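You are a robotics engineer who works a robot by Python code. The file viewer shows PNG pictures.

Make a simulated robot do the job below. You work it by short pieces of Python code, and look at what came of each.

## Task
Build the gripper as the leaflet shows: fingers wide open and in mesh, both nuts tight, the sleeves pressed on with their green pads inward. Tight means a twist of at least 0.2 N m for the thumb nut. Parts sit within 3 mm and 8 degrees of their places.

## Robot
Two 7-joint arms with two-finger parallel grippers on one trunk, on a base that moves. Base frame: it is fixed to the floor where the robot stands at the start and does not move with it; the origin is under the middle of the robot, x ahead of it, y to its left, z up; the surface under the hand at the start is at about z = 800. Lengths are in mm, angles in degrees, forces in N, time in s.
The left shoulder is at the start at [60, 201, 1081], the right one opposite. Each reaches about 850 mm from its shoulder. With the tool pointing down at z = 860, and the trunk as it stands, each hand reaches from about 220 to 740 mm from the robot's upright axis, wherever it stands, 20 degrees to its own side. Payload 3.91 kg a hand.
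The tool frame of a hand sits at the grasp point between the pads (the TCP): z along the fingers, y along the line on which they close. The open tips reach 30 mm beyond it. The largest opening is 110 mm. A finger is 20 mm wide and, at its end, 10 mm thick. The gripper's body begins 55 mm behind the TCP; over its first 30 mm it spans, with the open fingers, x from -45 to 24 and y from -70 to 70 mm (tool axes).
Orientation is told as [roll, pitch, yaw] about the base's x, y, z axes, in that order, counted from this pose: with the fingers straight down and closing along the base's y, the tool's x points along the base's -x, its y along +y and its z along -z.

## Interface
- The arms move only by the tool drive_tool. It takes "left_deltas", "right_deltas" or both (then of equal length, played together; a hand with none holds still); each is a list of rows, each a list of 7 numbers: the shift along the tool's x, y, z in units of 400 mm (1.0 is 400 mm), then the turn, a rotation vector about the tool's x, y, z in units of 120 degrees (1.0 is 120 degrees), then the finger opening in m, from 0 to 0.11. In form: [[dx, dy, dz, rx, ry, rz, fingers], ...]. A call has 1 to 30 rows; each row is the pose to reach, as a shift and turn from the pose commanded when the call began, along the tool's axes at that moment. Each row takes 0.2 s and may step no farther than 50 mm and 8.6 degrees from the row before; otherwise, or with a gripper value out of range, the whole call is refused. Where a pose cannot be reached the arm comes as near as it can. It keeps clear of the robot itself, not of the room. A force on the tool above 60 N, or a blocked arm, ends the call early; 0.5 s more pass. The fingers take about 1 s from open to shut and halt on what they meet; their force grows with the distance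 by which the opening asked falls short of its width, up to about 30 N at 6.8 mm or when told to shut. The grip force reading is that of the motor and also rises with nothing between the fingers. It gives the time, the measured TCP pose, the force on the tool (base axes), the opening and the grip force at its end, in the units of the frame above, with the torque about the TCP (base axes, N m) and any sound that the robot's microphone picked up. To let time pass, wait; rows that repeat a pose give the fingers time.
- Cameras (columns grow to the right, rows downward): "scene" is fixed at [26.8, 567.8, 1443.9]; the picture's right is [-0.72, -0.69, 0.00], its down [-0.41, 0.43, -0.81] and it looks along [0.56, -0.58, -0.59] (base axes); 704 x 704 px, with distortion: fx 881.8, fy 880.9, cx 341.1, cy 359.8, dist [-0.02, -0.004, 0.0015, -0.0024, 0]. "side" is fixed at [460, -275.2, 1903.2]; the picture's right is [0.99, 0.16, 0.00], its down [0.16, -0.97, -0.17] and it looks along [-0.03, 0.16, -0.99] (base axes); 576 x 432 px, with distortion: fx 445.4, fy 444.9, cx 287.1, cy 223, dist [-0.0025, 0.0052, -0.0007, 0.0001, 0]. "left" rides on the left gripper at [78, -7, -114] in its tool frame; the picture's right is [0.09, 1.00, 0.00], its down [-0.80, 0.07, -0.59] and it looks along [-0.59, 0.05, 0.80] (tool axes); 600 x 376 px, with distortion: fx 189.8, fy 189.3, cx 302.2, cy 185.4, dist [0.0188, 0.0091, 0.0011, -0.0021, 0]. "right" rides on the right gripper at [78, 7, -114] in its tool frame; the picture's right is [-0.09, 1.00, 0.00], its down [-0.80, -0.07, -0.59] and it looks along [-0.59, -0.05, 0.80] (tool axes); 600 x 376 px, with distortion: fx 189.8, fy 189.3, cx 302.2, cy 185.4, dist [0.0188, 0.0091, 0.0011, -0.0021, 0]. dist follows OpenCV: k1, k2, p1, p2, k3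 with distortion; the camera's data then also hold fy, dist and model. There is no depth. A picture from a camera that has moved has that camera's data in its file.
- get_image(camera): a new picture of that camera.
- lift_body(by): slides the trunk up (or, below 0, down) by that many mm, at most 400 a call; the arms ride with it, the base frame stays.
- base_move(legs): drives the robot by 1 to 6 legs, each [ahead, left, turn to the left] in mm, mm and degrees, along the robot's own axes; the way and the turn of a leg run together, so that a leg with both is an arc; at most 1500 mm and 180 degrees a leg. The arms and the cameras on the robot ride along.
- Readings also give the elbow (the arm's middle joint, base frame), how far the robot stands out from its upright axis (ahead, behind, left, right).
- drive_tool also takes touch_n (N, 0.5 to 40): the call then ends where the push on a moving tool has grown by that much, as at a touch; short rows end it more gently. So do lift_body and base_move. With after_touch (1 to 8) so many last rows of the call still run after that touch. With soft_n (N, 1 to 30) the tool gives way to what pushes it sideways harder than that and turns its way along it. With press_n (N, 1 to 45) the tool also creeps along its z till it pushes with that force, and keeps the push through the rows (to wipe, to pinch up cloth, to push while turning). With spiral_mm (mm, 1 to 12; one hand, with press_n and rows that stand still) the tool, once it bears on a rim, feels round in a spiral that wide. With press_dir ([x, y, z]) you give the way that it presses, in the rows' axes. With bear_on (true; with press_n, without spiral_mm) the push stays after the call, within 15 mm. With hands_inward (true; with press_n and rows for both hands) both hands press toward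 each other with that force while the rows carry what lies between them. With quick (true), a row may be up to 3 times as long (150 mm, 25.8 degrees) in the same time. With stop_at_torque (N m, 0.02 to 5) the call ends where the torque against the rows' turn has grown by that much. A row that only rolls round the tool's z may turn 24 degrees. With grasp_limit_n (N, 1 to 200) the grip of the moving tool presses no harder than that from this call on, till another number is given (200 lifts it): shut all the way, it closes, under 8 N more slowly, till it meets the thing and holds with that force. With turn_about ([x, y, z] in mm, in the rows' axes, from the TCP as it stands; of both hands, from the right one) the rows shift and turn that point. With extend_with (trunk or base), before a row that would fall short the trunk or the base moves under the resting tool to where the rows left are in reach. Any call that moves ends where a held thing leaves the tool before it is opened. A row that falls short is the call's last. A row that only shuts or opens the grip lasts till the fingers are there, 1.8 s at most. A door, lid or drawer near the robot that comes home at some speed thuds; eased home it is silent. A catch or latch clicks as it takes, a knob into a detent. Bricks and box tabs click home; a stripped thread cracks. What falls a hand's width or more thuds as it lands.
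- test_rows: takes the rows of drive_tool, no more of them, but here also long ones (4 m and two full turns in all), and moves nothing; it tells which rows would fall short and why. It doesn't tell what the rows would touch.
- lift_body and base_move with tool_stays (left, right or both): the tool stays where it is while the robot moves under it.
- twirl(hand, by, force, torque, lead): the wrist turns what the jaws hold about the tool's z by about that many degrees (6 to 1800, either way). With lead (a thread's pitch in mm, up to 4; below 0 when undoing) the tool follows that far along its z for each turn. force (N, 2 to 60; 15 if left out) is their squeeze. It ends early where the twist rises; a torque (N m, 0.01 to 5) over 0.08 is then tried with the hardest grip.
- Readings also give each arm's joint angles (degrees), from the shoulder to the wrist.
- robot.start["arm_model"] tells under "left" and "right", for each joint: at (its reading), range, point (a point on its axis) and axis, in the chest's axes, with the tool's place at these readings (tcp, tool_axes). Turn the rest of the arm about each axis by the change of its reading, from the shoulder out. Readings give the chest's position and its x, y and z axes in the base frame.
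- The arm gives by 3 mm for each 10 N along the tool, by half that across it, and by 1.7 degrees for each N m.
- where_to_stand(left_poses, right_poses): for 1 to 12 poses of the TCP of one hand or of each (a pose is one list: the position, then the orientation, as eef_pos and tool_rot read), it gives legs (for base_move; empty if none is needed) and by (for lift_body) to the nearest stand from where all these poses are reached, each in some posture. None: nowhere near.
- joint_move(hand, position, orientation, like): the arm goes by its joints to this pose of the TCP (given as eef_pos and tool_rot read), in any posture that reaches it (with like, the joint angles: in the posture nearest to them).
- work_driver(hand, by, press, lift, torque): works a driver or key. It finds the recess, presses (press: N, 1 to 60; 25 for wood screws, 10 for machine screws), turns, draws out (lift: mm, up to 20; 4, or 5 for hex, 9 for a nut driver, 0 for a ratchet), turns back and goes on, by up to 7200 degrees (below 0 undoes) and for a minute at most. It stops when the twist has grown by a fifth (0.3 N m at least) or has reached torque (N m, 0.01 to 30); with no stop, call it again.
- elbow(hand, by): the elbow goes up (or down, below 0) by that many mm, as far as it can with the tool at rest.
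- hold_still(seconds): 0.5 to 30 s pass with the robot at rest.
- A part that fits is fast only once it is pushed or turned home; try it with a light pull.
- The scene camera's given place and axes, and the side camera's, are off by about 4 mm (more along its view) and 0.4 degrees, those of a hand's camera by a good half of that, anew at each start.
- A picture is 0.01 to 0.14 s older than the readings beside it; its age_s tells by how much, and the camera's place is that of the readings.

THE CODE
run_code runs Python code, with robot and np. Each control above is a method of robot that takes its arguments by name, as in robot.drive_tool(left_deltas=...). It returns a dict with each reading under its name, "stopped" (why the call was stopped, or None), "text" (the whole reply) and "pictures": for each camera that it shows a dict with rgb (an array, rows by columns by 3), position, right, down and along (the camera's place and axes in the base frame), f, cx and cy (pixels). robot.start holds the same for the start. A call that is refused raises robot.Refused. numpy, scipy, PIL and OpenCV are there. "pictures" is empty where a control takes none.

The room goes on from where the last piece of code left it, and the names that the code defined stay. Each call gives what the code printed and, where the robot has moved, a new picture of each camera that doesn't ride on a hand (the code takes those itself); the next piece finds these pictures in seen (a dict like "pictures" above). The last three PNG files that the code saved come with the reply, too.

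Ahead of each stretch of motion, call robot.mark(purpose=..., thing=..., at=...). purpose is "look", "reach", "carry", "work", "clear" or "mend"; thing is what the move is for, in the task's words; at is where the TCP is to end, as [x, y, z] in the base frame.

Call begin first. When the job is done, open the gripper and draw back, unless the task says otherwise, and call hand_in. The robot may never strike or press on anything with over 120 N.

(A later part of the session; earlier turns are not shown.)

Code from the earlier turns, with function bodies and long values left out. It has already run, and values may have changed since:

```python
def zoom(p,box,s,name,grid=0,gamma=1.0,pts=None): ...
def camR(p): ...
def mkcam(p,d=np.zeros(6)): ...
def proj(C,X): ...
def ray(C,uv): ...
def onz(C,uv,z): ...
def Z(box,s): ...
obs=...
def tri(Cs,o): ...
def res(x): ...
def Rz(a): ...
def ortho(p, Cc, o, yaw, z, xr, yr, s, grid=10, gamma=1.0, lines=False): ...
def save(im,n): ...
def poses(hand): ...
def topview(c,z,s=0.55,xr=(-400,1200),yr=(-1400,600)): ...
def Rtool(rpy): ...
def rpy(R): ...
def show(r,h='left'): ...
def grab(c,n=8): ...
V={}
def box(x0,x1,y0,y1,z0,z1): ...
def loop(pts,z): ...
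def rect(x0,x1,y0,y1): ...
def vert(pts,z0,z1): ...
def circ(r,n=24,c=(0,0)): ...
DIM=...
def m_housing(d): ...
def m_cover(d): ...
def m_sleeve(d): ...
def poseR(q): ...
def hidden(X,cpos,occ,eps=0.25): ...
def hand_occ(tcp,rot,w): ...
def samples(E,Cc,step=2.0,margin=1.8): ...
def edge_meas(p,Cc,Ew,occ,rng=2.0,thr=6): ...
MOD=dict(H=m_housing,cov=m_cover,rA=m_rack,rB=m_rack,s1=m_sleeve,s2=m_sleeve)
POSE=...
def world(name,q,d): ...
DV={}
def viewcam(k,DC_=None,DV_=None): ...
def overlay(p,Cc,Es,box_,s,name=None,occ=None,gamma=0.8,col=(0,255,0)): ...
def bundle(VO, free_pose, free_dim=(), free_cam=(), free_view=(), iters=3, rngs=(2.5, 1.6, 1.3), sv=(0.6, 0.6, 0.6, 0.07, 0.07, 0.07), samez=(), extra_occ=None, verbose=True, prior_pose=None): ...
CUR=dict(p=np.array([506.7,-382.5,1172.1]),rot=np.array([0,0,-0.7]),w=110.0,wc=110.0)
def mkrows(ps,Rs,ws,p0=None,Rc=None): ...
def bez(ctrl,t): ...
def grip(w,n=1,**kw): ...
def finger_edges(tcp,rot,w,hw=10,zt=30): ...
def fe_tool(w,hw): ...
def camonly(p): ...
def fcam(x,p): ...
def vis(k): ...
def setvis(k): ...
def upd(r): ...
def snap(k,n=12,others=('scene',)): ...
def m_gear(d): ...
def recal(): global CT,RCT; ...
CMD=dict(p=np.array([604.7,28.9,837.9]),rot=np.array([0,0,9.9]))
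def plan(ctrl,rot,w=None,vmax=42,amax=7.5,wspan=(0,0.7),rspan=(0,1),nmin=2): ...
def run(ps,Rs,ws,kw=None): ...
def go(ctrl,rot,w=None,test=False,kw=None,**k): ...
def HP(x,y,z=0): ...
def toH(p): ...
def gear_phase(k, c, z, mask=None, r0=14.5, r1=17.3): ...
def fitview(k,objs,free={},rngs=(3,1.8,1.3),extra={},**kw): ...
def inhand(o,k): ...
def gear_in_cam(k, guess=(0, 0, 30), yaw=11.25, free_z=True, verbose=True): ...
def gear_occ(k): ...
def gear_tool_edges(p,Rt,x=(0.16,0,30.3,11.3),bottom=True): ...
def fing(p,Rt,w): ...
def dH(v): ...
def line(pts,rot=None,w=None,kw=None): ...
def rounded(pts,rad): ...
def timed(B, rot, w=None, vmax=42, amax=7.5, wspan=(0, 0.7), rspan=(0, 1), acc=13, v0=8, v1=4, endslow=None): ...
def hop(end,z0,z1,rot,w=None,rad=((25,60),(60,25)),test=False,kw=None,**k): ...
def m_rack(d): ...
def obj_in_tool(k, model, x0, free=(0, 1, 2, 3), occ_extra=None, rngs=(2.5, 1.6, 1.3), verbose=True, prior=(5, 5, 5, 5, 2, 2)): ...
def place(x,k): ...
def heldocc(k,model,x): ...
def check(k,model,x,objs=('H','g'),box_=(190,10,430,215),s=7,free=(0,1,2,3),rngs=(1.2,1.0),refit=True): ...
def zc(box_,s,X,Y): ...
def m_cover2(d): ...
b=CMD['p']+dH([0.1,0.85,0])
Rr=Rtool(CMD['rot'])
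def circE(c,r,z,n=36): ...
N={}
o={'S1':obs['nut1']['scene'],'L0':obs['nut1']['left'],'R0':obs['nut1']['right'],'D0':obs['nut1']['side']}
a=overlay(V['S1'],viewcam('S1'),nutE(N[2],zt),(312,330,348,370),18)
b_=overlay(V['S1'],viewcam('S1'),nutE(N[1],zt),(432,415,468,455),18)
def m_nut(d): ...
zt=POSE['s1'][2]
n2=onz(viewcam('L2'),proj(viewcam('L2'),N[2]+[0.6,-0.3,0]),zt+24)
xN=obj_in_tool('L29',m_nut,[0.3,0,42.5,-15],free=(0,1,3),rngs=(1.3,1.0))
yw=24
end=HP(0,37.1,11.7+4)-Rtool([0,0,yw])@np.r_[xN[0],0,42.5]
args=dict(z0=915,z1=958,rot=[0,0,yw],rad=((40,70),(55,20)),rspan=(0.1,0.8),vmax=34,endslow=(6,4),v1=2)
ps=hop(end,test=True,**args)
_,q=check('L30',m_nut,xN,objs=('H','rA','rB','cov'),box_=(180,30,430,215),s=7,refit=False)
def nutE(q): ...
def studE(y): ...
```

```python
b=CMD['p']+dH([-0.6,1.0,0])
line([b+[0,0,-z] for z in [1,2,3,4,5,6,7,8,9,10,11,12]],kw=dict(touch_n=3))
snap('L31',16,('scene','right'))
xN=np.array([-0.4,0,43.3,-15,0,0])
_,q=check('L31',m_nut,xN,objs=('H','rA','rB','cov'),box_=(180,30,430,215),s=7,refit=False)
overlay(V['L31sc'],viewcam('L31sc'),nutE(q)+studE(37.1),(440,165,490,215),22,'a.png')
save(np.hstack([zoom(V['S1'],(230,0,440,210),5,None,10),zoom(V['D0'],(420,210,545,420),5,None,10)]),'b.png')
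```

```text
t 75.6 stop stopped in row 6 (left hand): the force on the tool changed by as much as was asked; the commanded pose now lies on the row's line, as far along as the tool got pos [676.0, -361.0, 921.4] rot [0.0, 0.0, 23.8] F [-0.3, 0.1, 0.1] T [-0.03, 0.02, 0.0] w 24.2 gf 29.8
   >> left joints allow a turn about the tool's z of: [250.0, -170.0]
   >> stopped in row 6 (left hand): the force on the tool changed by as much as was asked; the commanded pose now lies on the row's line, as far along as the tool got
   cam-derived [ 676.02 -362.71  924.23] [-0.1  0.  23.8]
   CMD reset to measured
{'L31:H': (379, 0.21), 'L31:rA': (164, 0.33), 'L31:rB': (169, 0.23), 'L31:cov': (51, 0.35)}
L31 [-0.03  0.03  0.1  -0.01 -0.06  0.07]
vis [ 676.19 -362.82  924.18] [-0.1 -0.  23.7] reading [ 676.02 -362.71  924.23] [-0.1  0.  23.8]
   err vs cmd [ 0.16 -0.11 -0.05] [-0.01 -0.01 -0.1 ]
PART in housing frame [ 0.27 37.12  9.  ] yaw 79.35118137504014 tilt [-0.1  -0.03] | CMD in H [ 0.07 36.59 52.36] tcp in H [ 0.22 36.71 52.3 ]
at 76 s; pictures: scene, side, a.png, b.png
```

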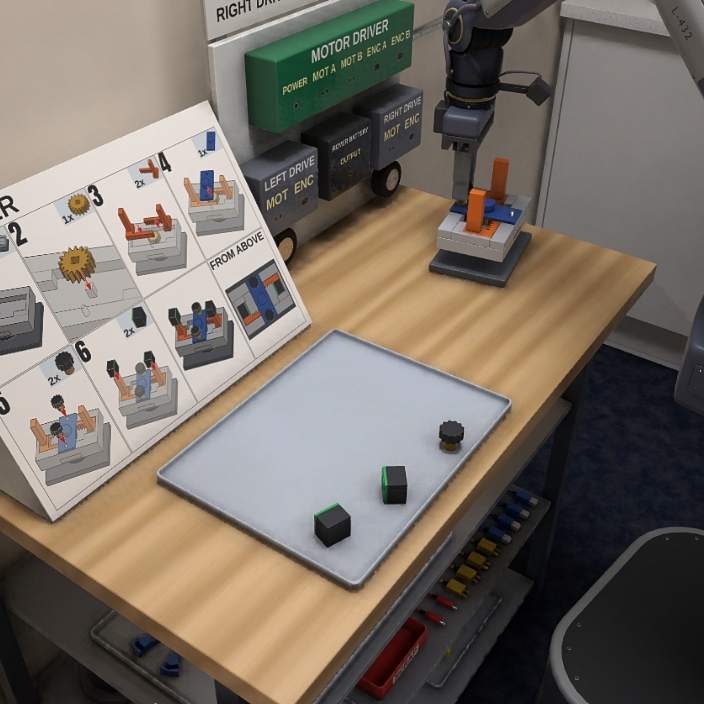

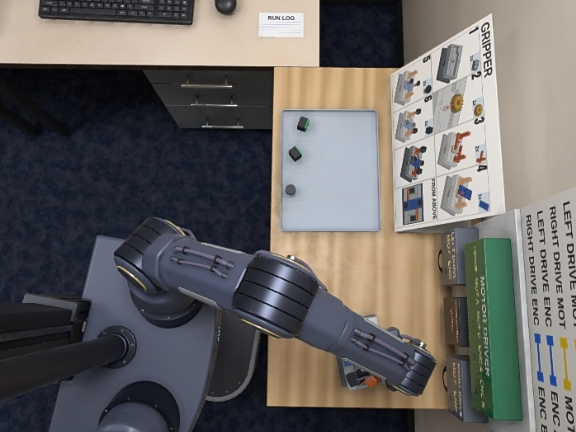

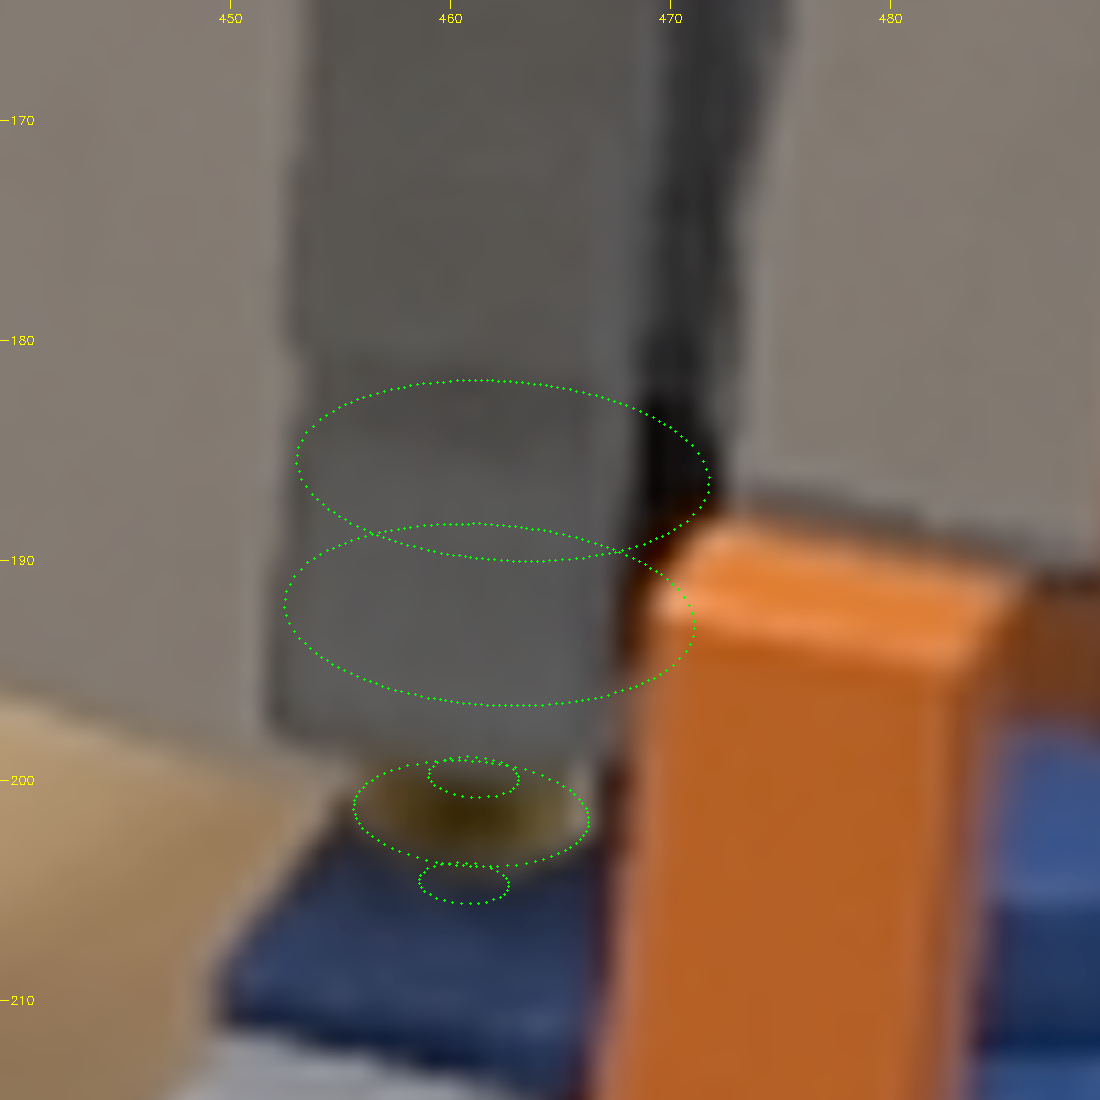

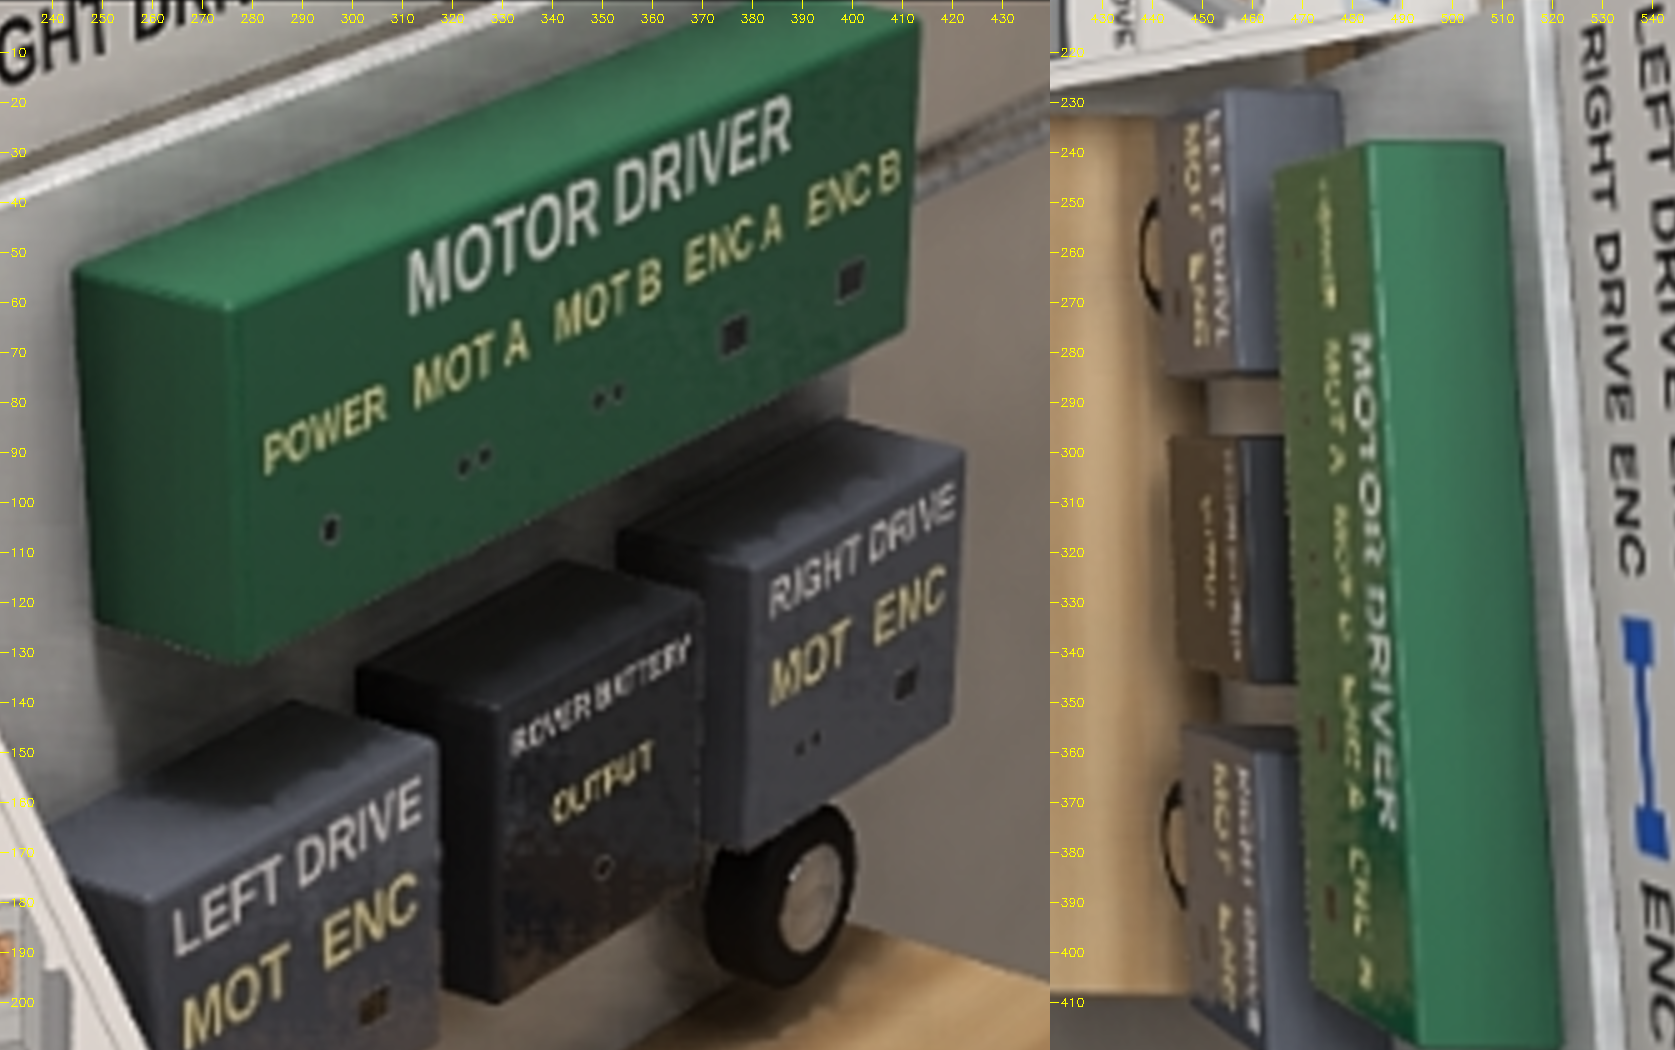

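```python
Cs={k:viewcam(k) for k in ['S1','D0']}
A=tri(Cs,dict(S1=np.array([276,61.]),D0=np.array([483.3,238.3]))); B_=tri(Cs,dict(S1=np.array([413.5,3.]),D0=np.array([493.5,418.5]))); C_=tri(Cs,dict(S1=np.array([278.5,132.]),D0=np.array([464.5,243.5])))
print(A,B_,C_); u=(B_-A)[:2]; u/=np.linalg.norm(u); print('distance',np.cross(np.r_[u,0],np.r_[CUR['p'][:2]-A[:2],0])[2])
# camera housing extent
p,Rt=vis('L31')
E=[circE(p,r,p[2]+z,72) for r,z in [(100,125),(120,125)]]
overlay(V['L31sc'],viewcam('L31sc'),E+[np.array([[p+Rt@[0,-8,-125],p+Rt@[130,-8,-125]]])],(380,30,580,150),7,'a.png');
for r_ in (90,100,110,120): print(r_,proj(viewcam('L31sc'),p+Rt@[r_,-8,-128]))
```

```text
[ 786.17 -121.47 1110.22] [ 829.76 -423.53 1110.92] [ 786.08 -120.68 1023.68]
distance -143.3296505778531
90 [542.73  88.61]
100 [550.59  89.62]
110 [558.49  90.63]
120 [566.42  91.65]
at 76 s; pictures: a.png
```

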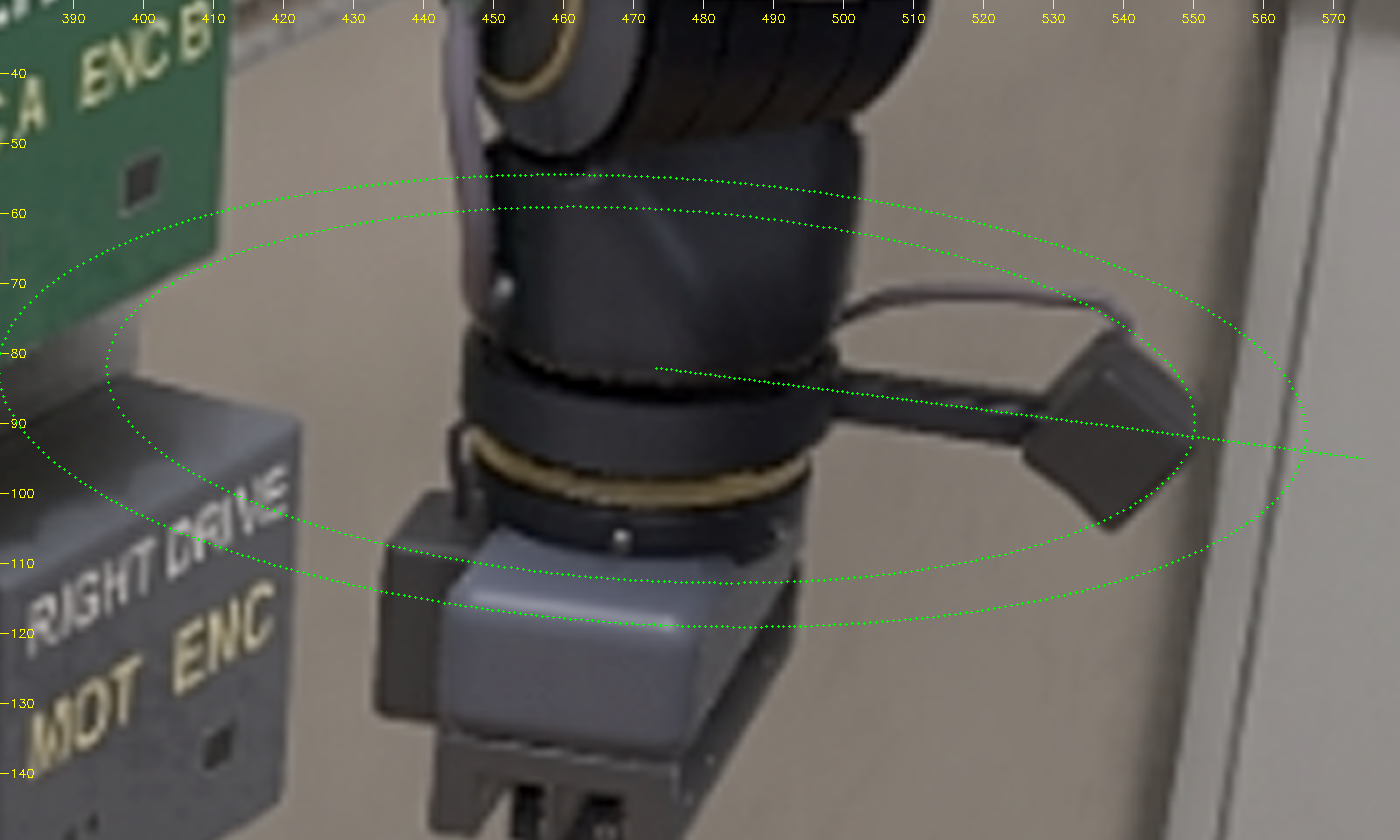

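```python
robot.mark(purpose='work',thing='first thumb nut',at=[676,-362,917])
r=robot.twirl(hand='left',by=720,force=15,torque=0.35,lead=1.0)
upd(r); print(r['left_joint angles'])
CMD.update(p=CUR['p'].copy(),rot=CUR['rot'].copy()); CUR['wc']=CUR['w']
snap('L32',16,('scene','right'))
fitview('L32',['H','rA','rB','cov']); print('tcp in H',toH(CUR['p']))
qn=HP(0,37.1,7.0)
a=overlay(V['L32sc'],viewcam('L32sc'),nutE(qn),(440,165,490,215),18)
save(np.hstack([a,zoom(V['L32sc'],(440,165,490,215),18,None,10,0.7)]),'a.png')
overlay(V['L32'],viewcam('L32'),nutE(qn),(180,30,430,215),7,'b.png');
```

```text
t 114.3 stop None pos [675.9, -360.7, 920.2] rot [-0.1, 0.4, -156.1] F [0.6, -0.1, -0.2] T [0.02, 0.0, 0.04] w 38.3 gf 0.0
   >> fingers rolled: 720.0
   >> strokes: 5
   cam-derived [ 679.02 -361.58  921.31] [  -0.02    0.33 -156.2 ]
[-2.0, 52.6, 20.1, 81.7, -41.6, 60.7, -115.0]
{'L32:H': (184, 0.19), 'L32:rA': (2, 0.12), 'L32:rB': (6, 0.19), 'L32:cov': (60, 0.21)}
L32 [-1.22  2.06  0.9  -0.13 -0.09  0.07]
vis [ 676.19 -361.53  921.97] [  -0.03    0.19 -156.31] reading [ 679.02 -361.58  921.31] [  -0.02    0.33 -156.2 ]
   err vs cmd [-2.84  0.05  0.66] [-0.02 -0.14 -0.11]
tcp in H [-1.   37.14 50.1 ]
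at 114 s; pictures: scene, side, a.png, b.png
```

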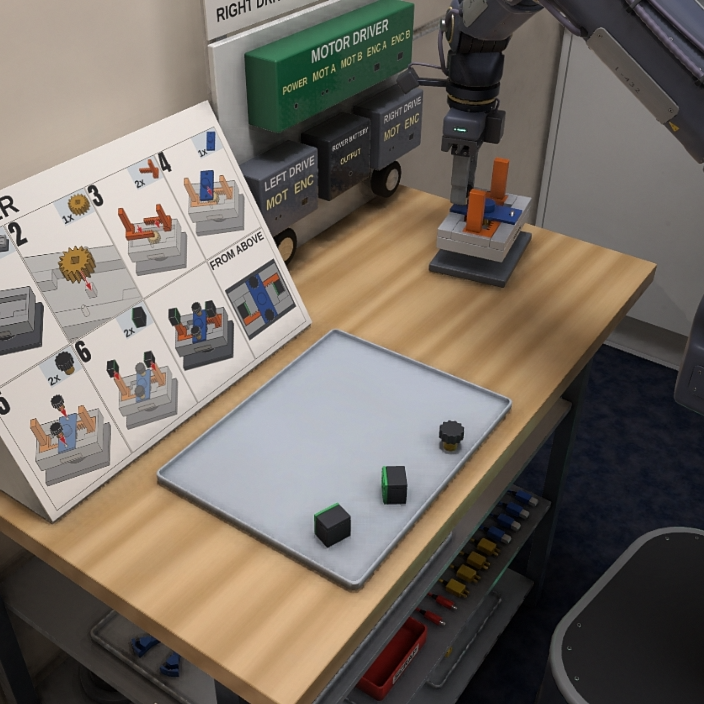

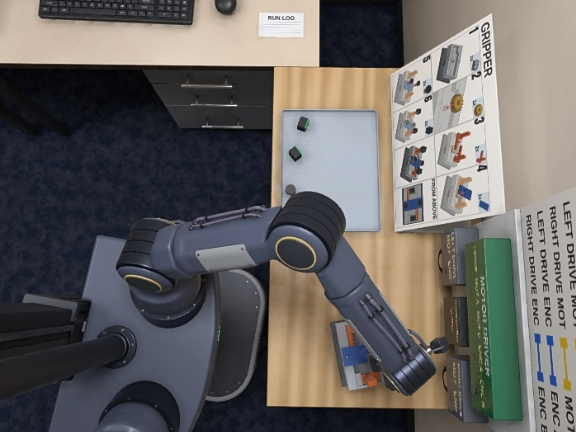

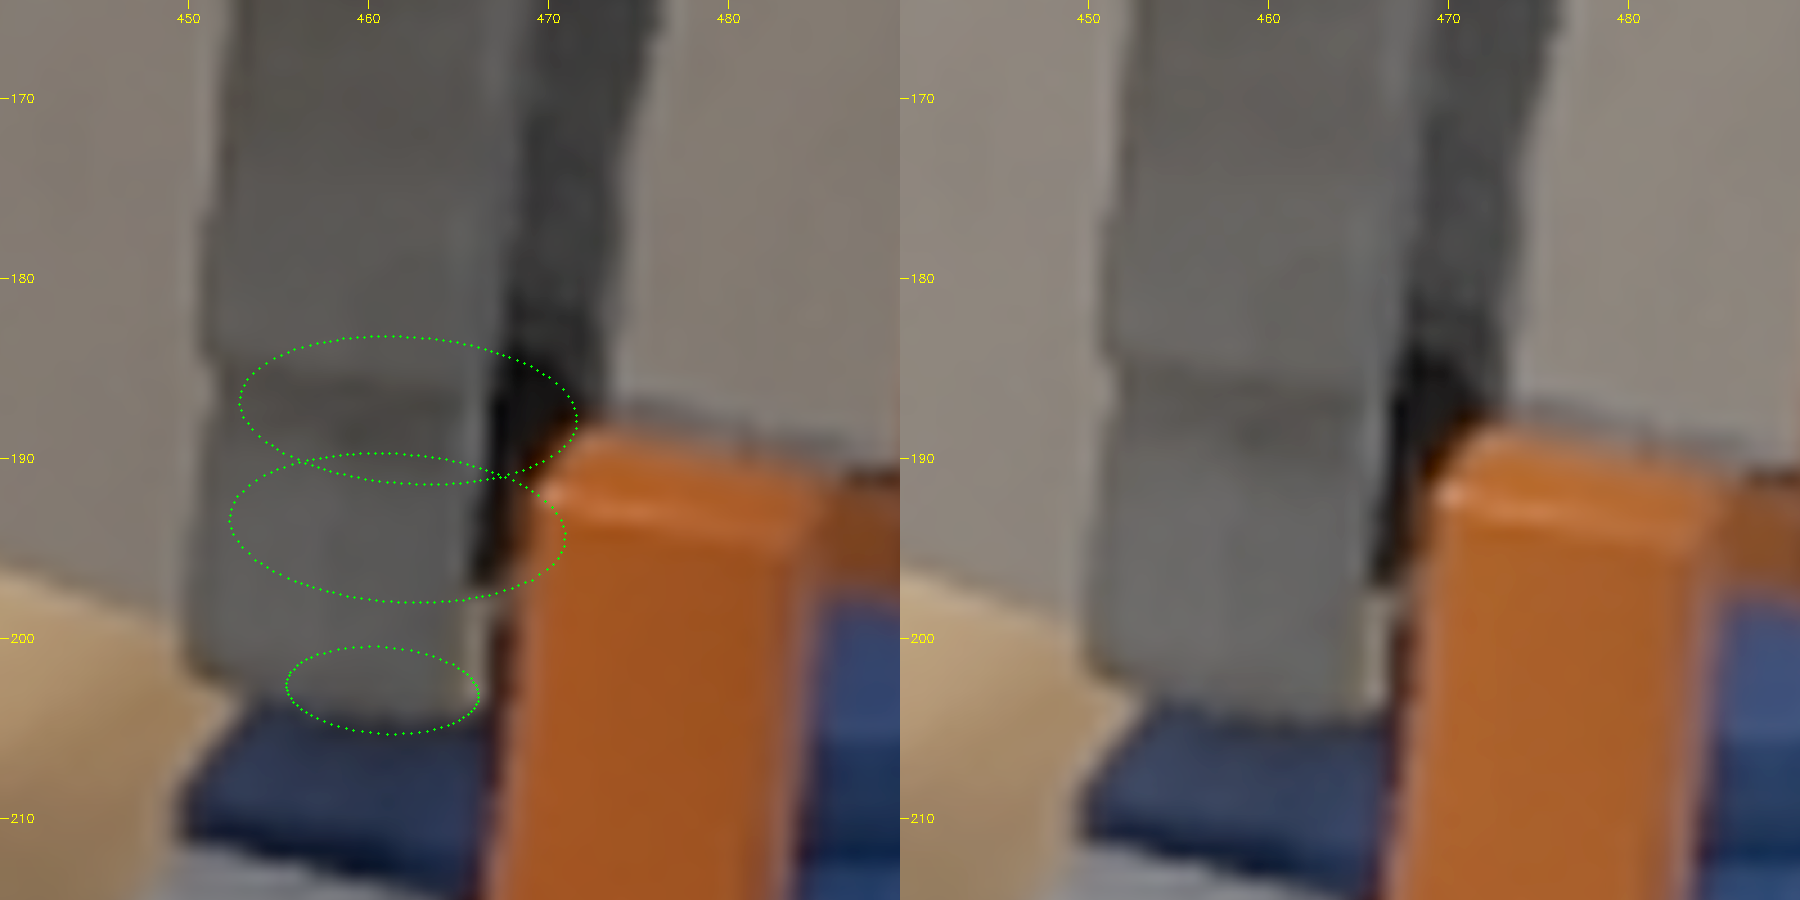

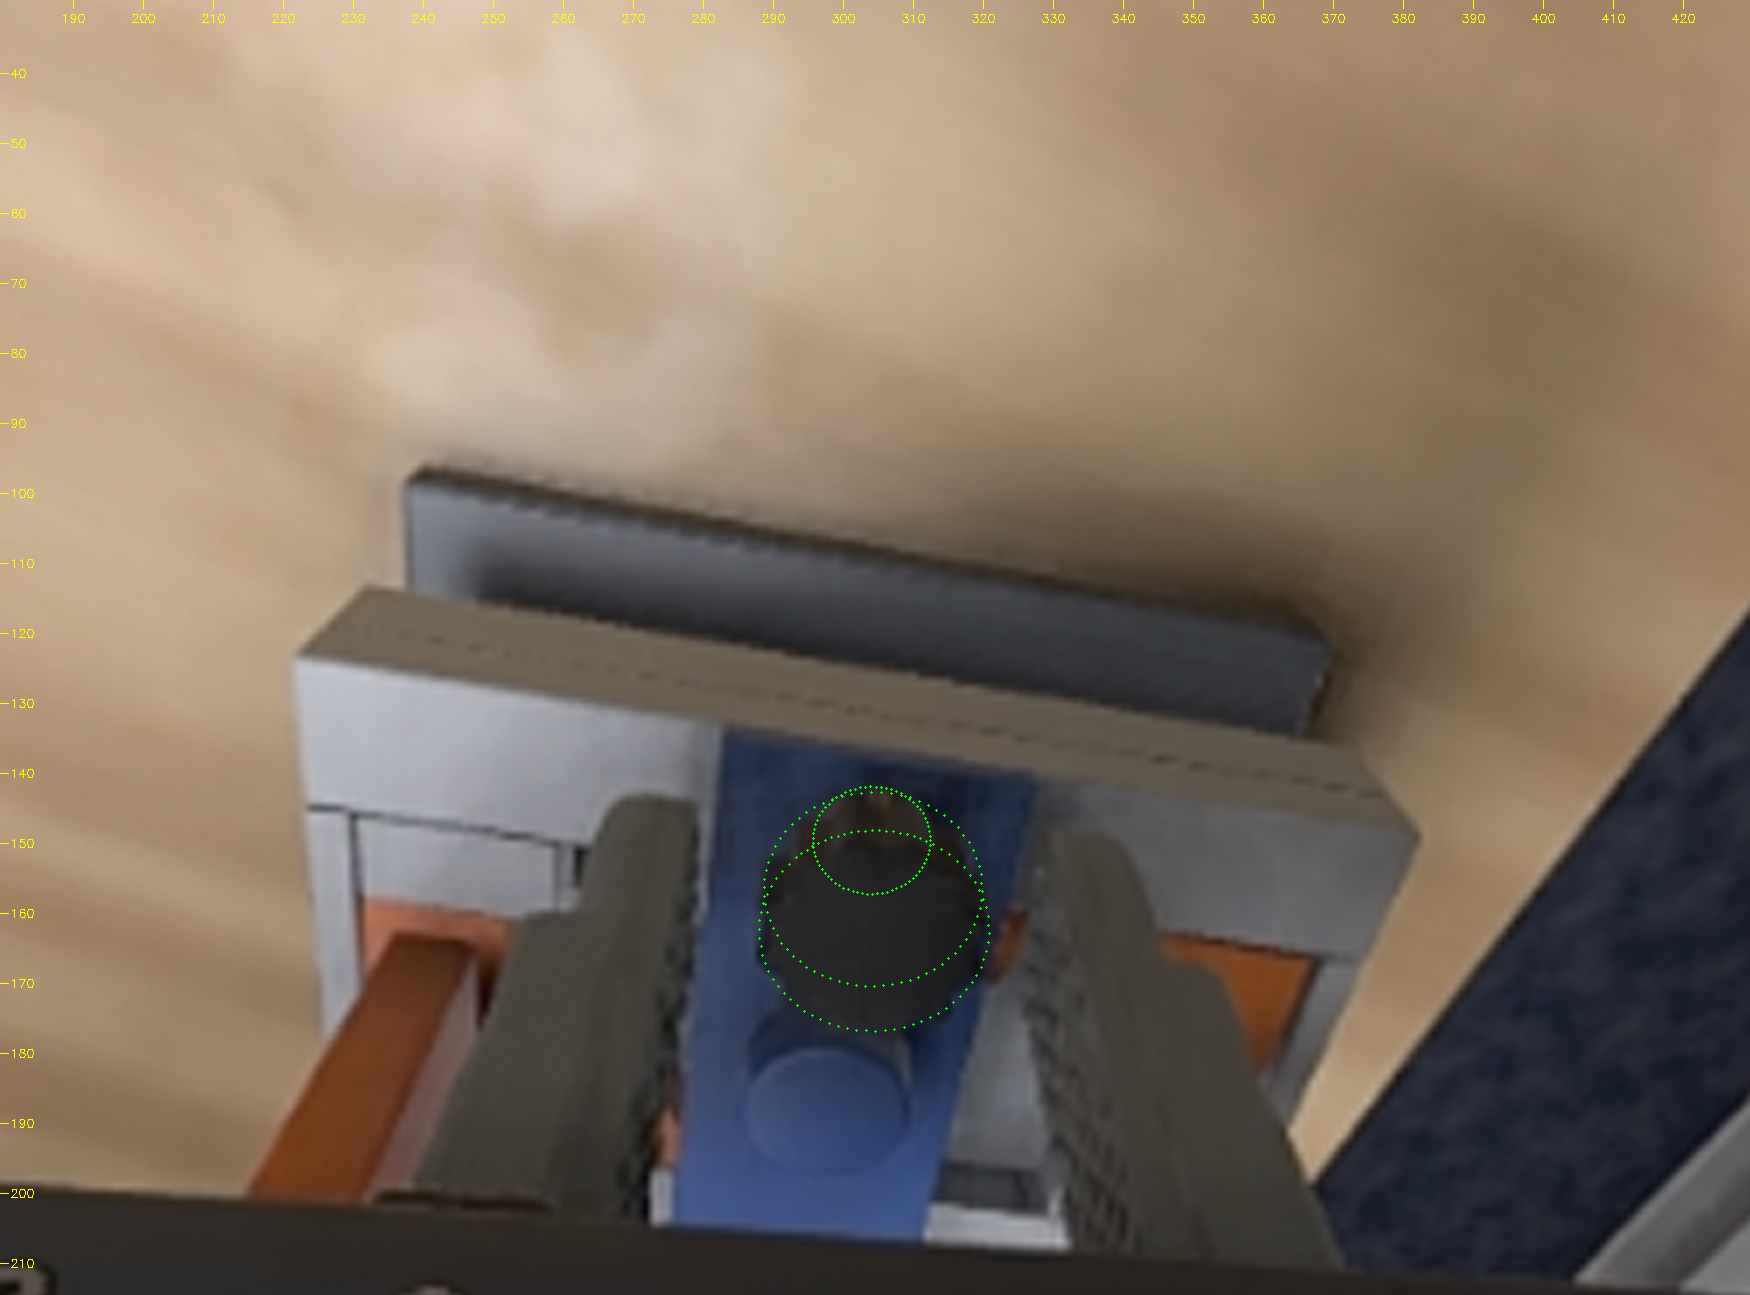

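```python
r=robot.twirl(hand='left',by=1440,force=15,torque=0.35,lead=1.0)
upd(r); print(r['left_joint angles'])
CMD.update(p=CUR['p'].copy(),rot=CUR['rot'].copy()); CUR['wc']=CUR['w']
snap('L33',16,('scene','right'))
fitview('L33',['H','rA','rB','cov']); print('tcp in H',toH(CUR['p']))
qn=HP(0,37.1,4.2)
a=overlay(V['L33sc'],viewcam('L33sc'),nutE(qn),(440,165,490,215),18)
save(np.hstack([a,zoom(V['L33sc'],(440,165,490,215),18,None,10,0.7)]),'a.png')
overlay(V['L33'],viewcam('L33'),nutE(qn)+[world(o,POSE[o],DIM)[0] for o in ['cov']]+[world('H',POSE['H'],DIM)[0][:4]],(180,30,430,215),7,'b.png');
```

```text
t 168.7 stop it turns too hard, or the strokes slip, at about 0.27 N m pos [673.9, -362.4, 918.6] rot [0.5, -0.2, -166.5] F [0.4, -0.7, -0.1] T [-0.02, 0.01, 0.02] w 38.7 gf 0.0
   >> fingers rolled: 720.0
   >> strokes: 6
   >> stopped: it turns too hard, or the strokes slip, at about 0.27 N m
   cam-derived [ 676.77 -362.6   921.94] [   0.51   -0.32 -166.42]
[-0.9, 53.0, 21.7, 81.4, -42.1, 61.2, -125.1]
{'L33:H': (205, 0.18), 'L33:rA': (14, 0.33), 'L33:cov': (77, 0.36)}
L33 [-0.21 -0.09  0.98 -0.02 -0.03  0.  ]
vis [ 676.16 -362.51  921.12] [   0.49   -0.34 -166.44] reading [ 676.77 -362.6   921.94] [   0.51   -0.32 -166.42]
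   err vs cmd [-0.62  0.09 -0.82] [-0.02 -0.02 -0.02]
tcp in H [-0.08 36.78 49.25]
at 169 s; pictures: scene, side, a.png, b.png
```

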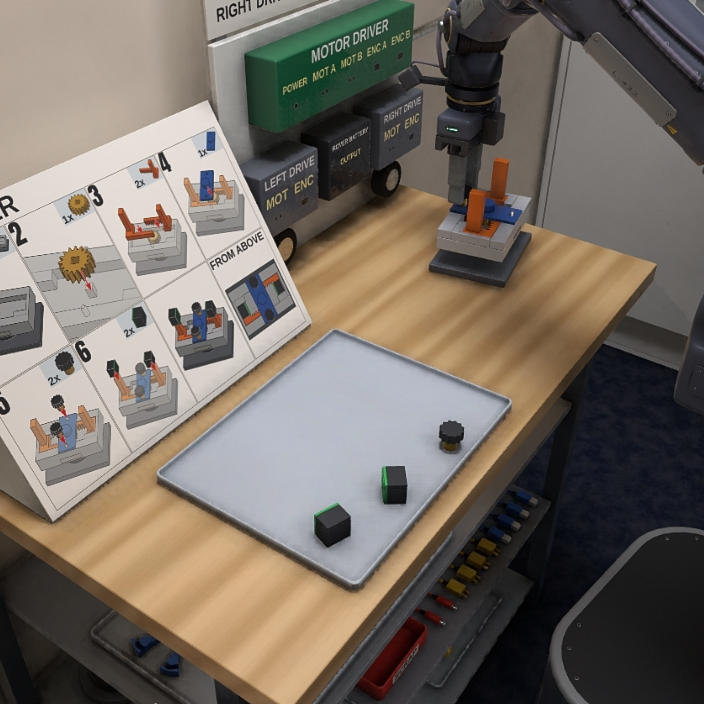

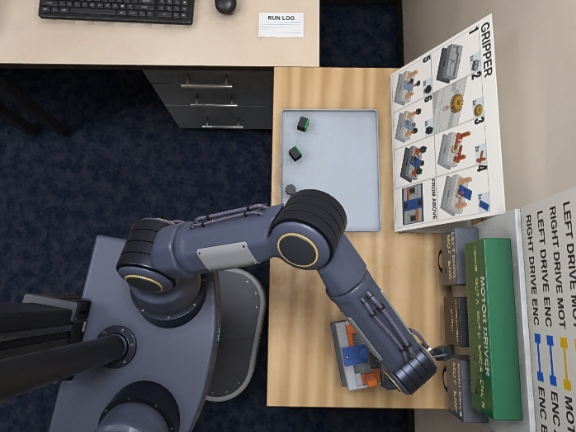

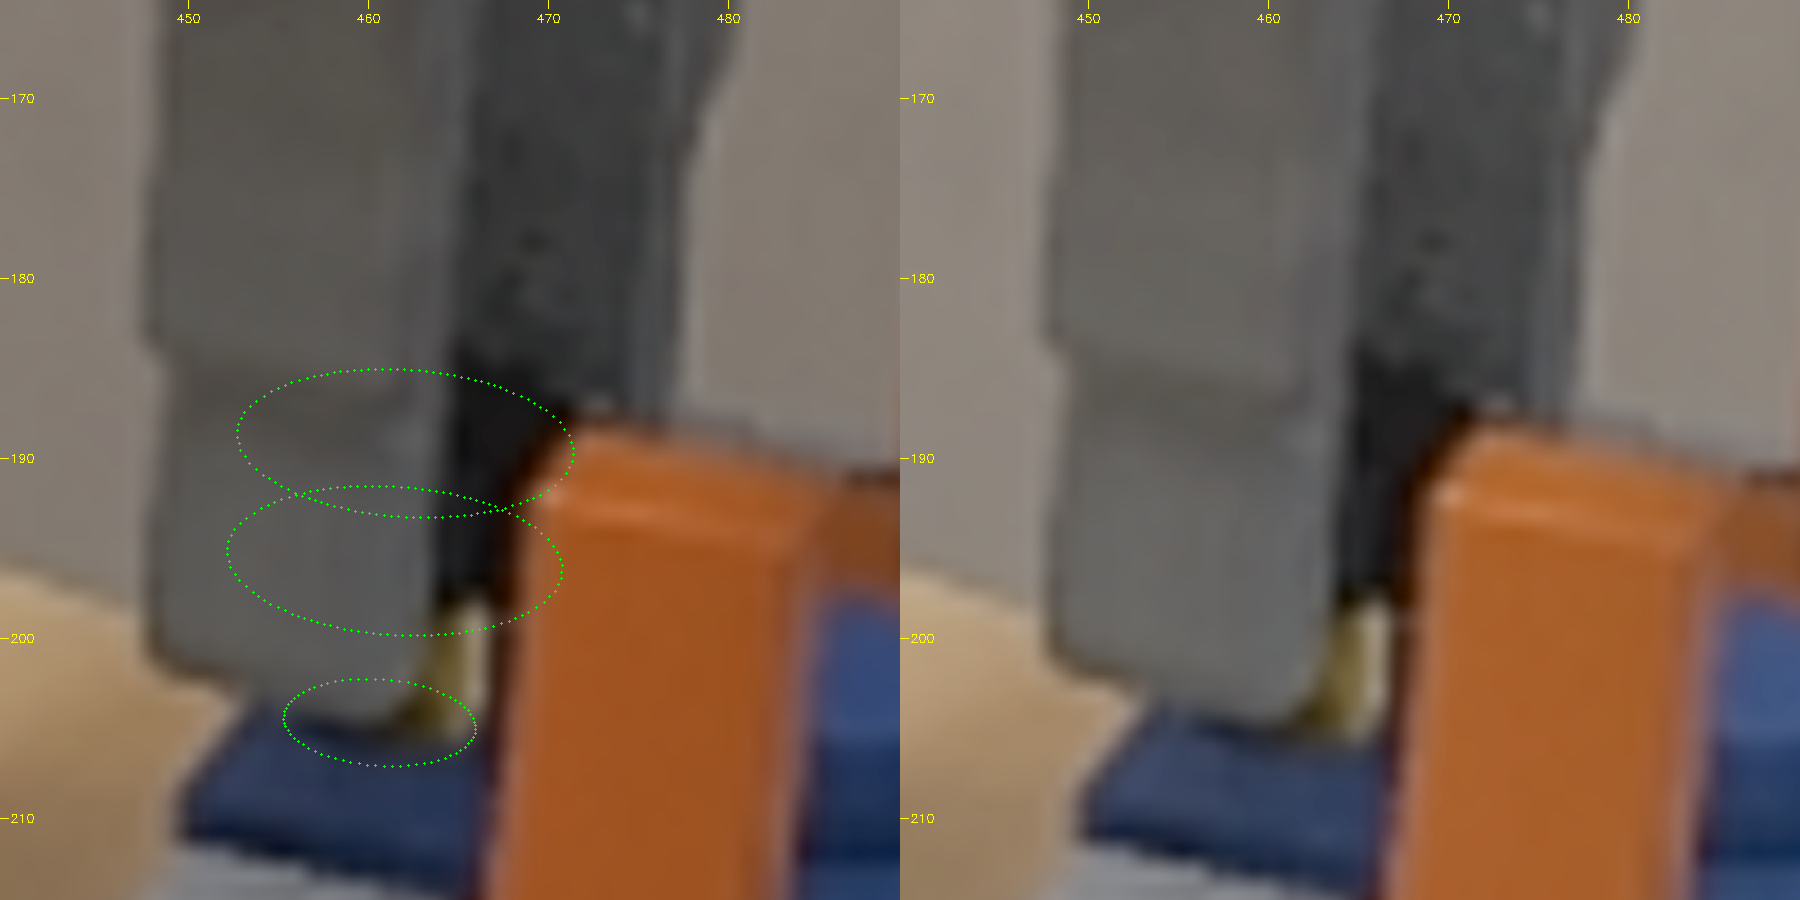

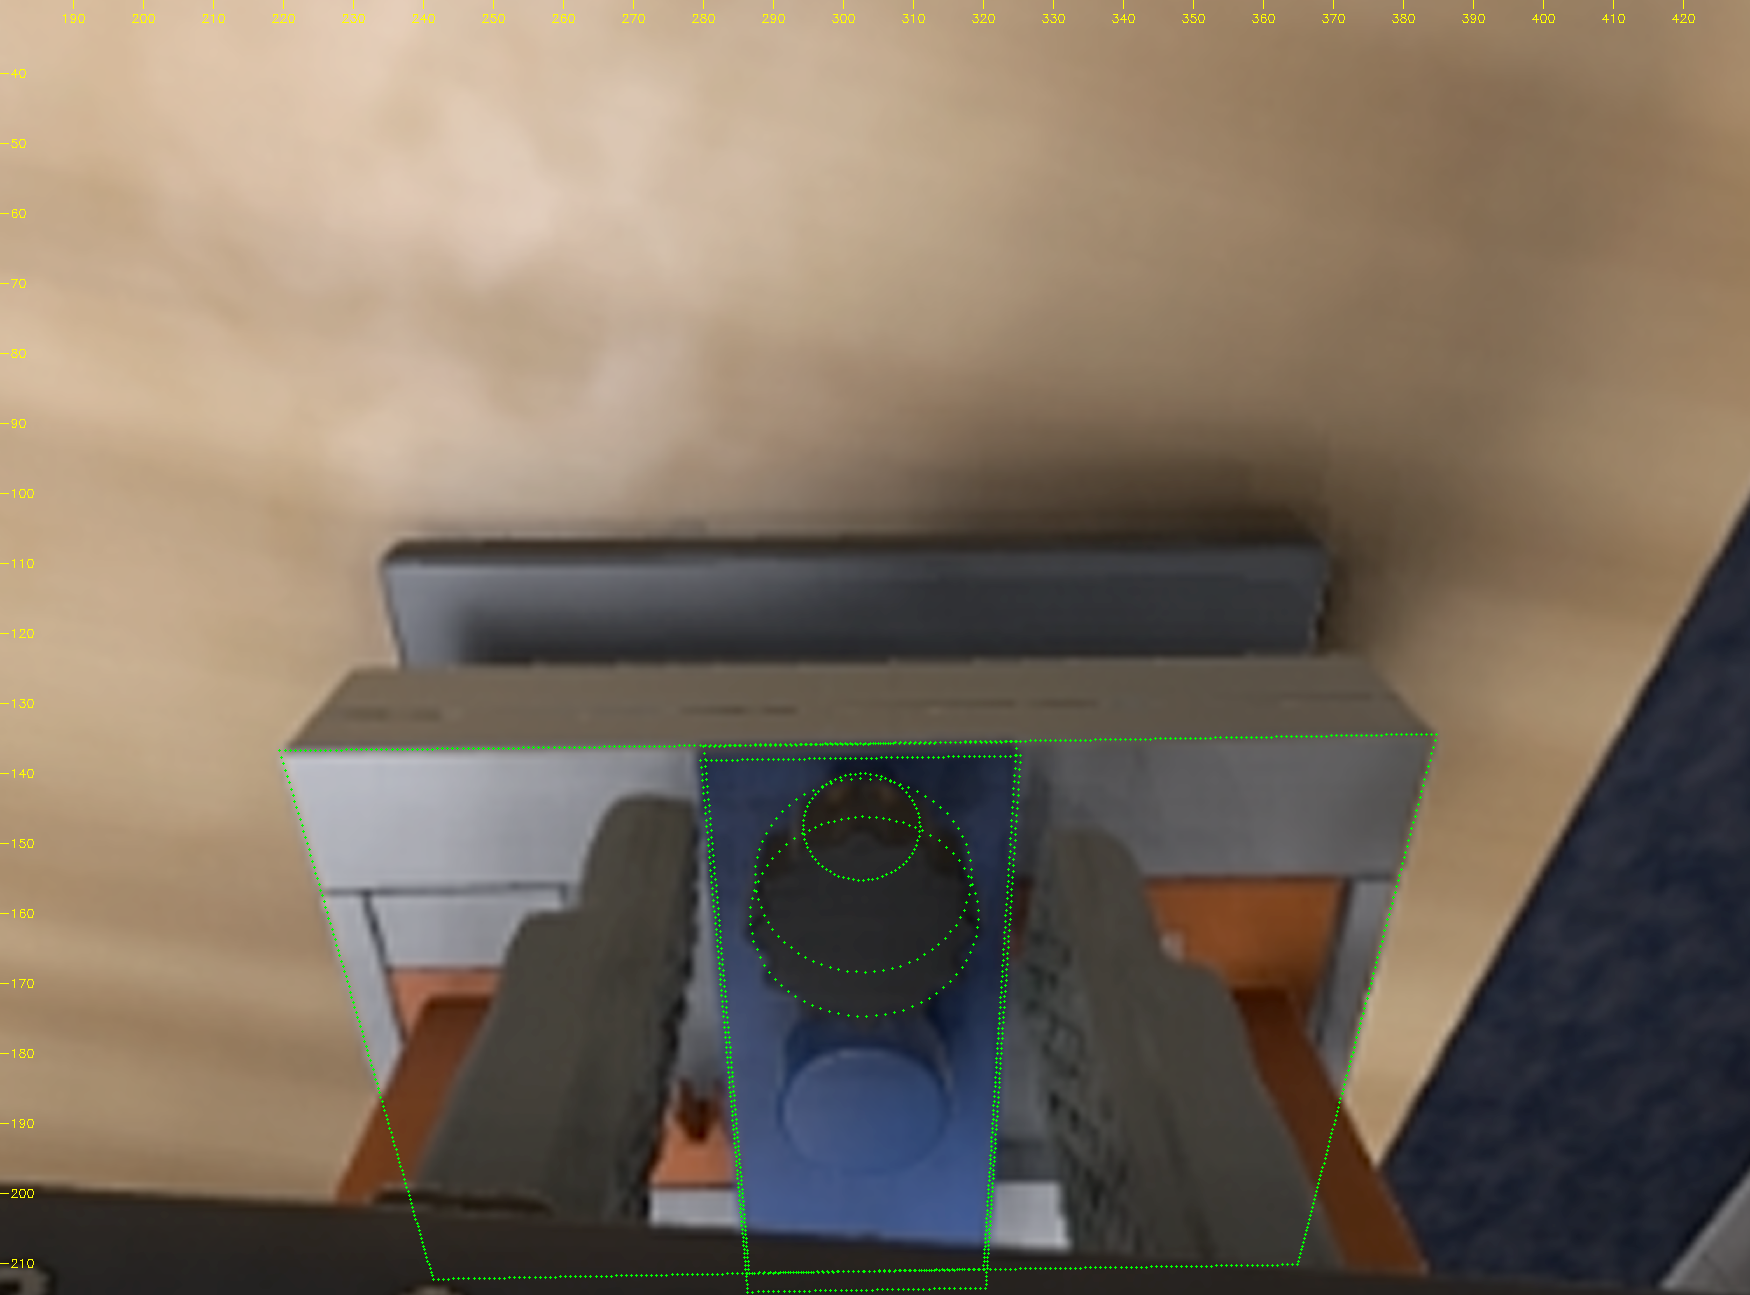

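```python
sv_=dict(DIM)
DV.setdefault('L27',np.zeros(6))
POSE['cov'][:]=np.r_[HP(0,0,0.5),POSE['H'][3]]
bundle({'L28sc':['H','rA','rB','cov'],'L30':['H','rA','rB','cov'],'L27':['H','rA','rB','cov'],'L33':['H','cov'],'L31':['H','rA','rB','cov']},{'cov':[0,1,2,3],'rA':[0,1,3],'rB':[0,1,3]},['cT'],(),['L27','L30','L31','L33'],iters=3,rngs=(2,1.3,1.0))
for o in ['cov','rA','rB']: print(o,toH(POSE[o]),POSE[o][3]-POSE['H'][3])
Ws=[world(o,POSE[o],DIM) for o in ['H','rA','rB','cov']]
a=overlay(V['L28sc'],viewcam('L28sc'),[Ws[0][0],Ws[3][0]],(440,185,530,235),18,None,[w[1] for w in Ws])
save(np.vstack([a,zoom(V['L28sc'],(440,185,530,235),18,None,10,0.7)]),'a.png')
save(np.hstack([zoom(V[k],(448,190,472,215),26,None,5,0.6) for k in ['L31sc','L32sc','L33sc']]),'b.png')
save(np.hstack([zoom(V[k],(495,140,545,185),13,None,5,0.6) for k in ['L31ri','L32ri','L33ri']]),'c.png')
```

```text
{'L28sc:H': (213, 0.13), 'L28sc:rA': (38, 0.26), 'L28sc:rB': (76, 0.27), 'L28sc:cov': (73, 0.11), 'L30:H': (362, 0.2), 'L30:rA': (152, 0.23), 'L30:rB': (171, 0.21), 'L30:cov': (49, 0.09), 'L27:H': (183, 0.24), 'L27:rA': (53, 0.17), 'L27:rB': (79, 0.37), 'L27:cov': (60, 0.31), 'L33:H': (209, 0.18), 'L33:cov': (75, 0.18), 'L31:H': (370, 0.21), 'L31:rA': (153, 0.21), 'L31:rB': (174, 0.19), 'L31:cov': (50, 0.1)}
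cov [ 642.02 -374.37  872.8   -70.57] sd [0.15 0.09 0.21 0.12]
rA [ 659.54 -426.97  859.97  -70.49] sd [0.09 0.08 0.31]
rB [ 623.01 -321.34  859.97  107.12] sd [0.06 0.09 0.17]
{'cT': 4.2}
L27 [ 0.6   0.75 -0.55 -0.   -0.01  0.04]
L30 [ 0.47  0.04 -0.4  -0.02 -0.01  0.03]
L31 [-0.03 -0.06  0.07 -0.03 -0.03  0.04]
L33 [-0.26 -0.12  0.89 -0.02 -0.02  0.01]
cov [-0.2   0.65  0.93] 0.07815339692145074
rA [ 55.24  -0.25 -11.9 ] 0.16263552988357333
rB [-56.53   0.28 -11.9 ] 177.76801064413382
at 169 s; pictures: a.png, b.png, c.png
```

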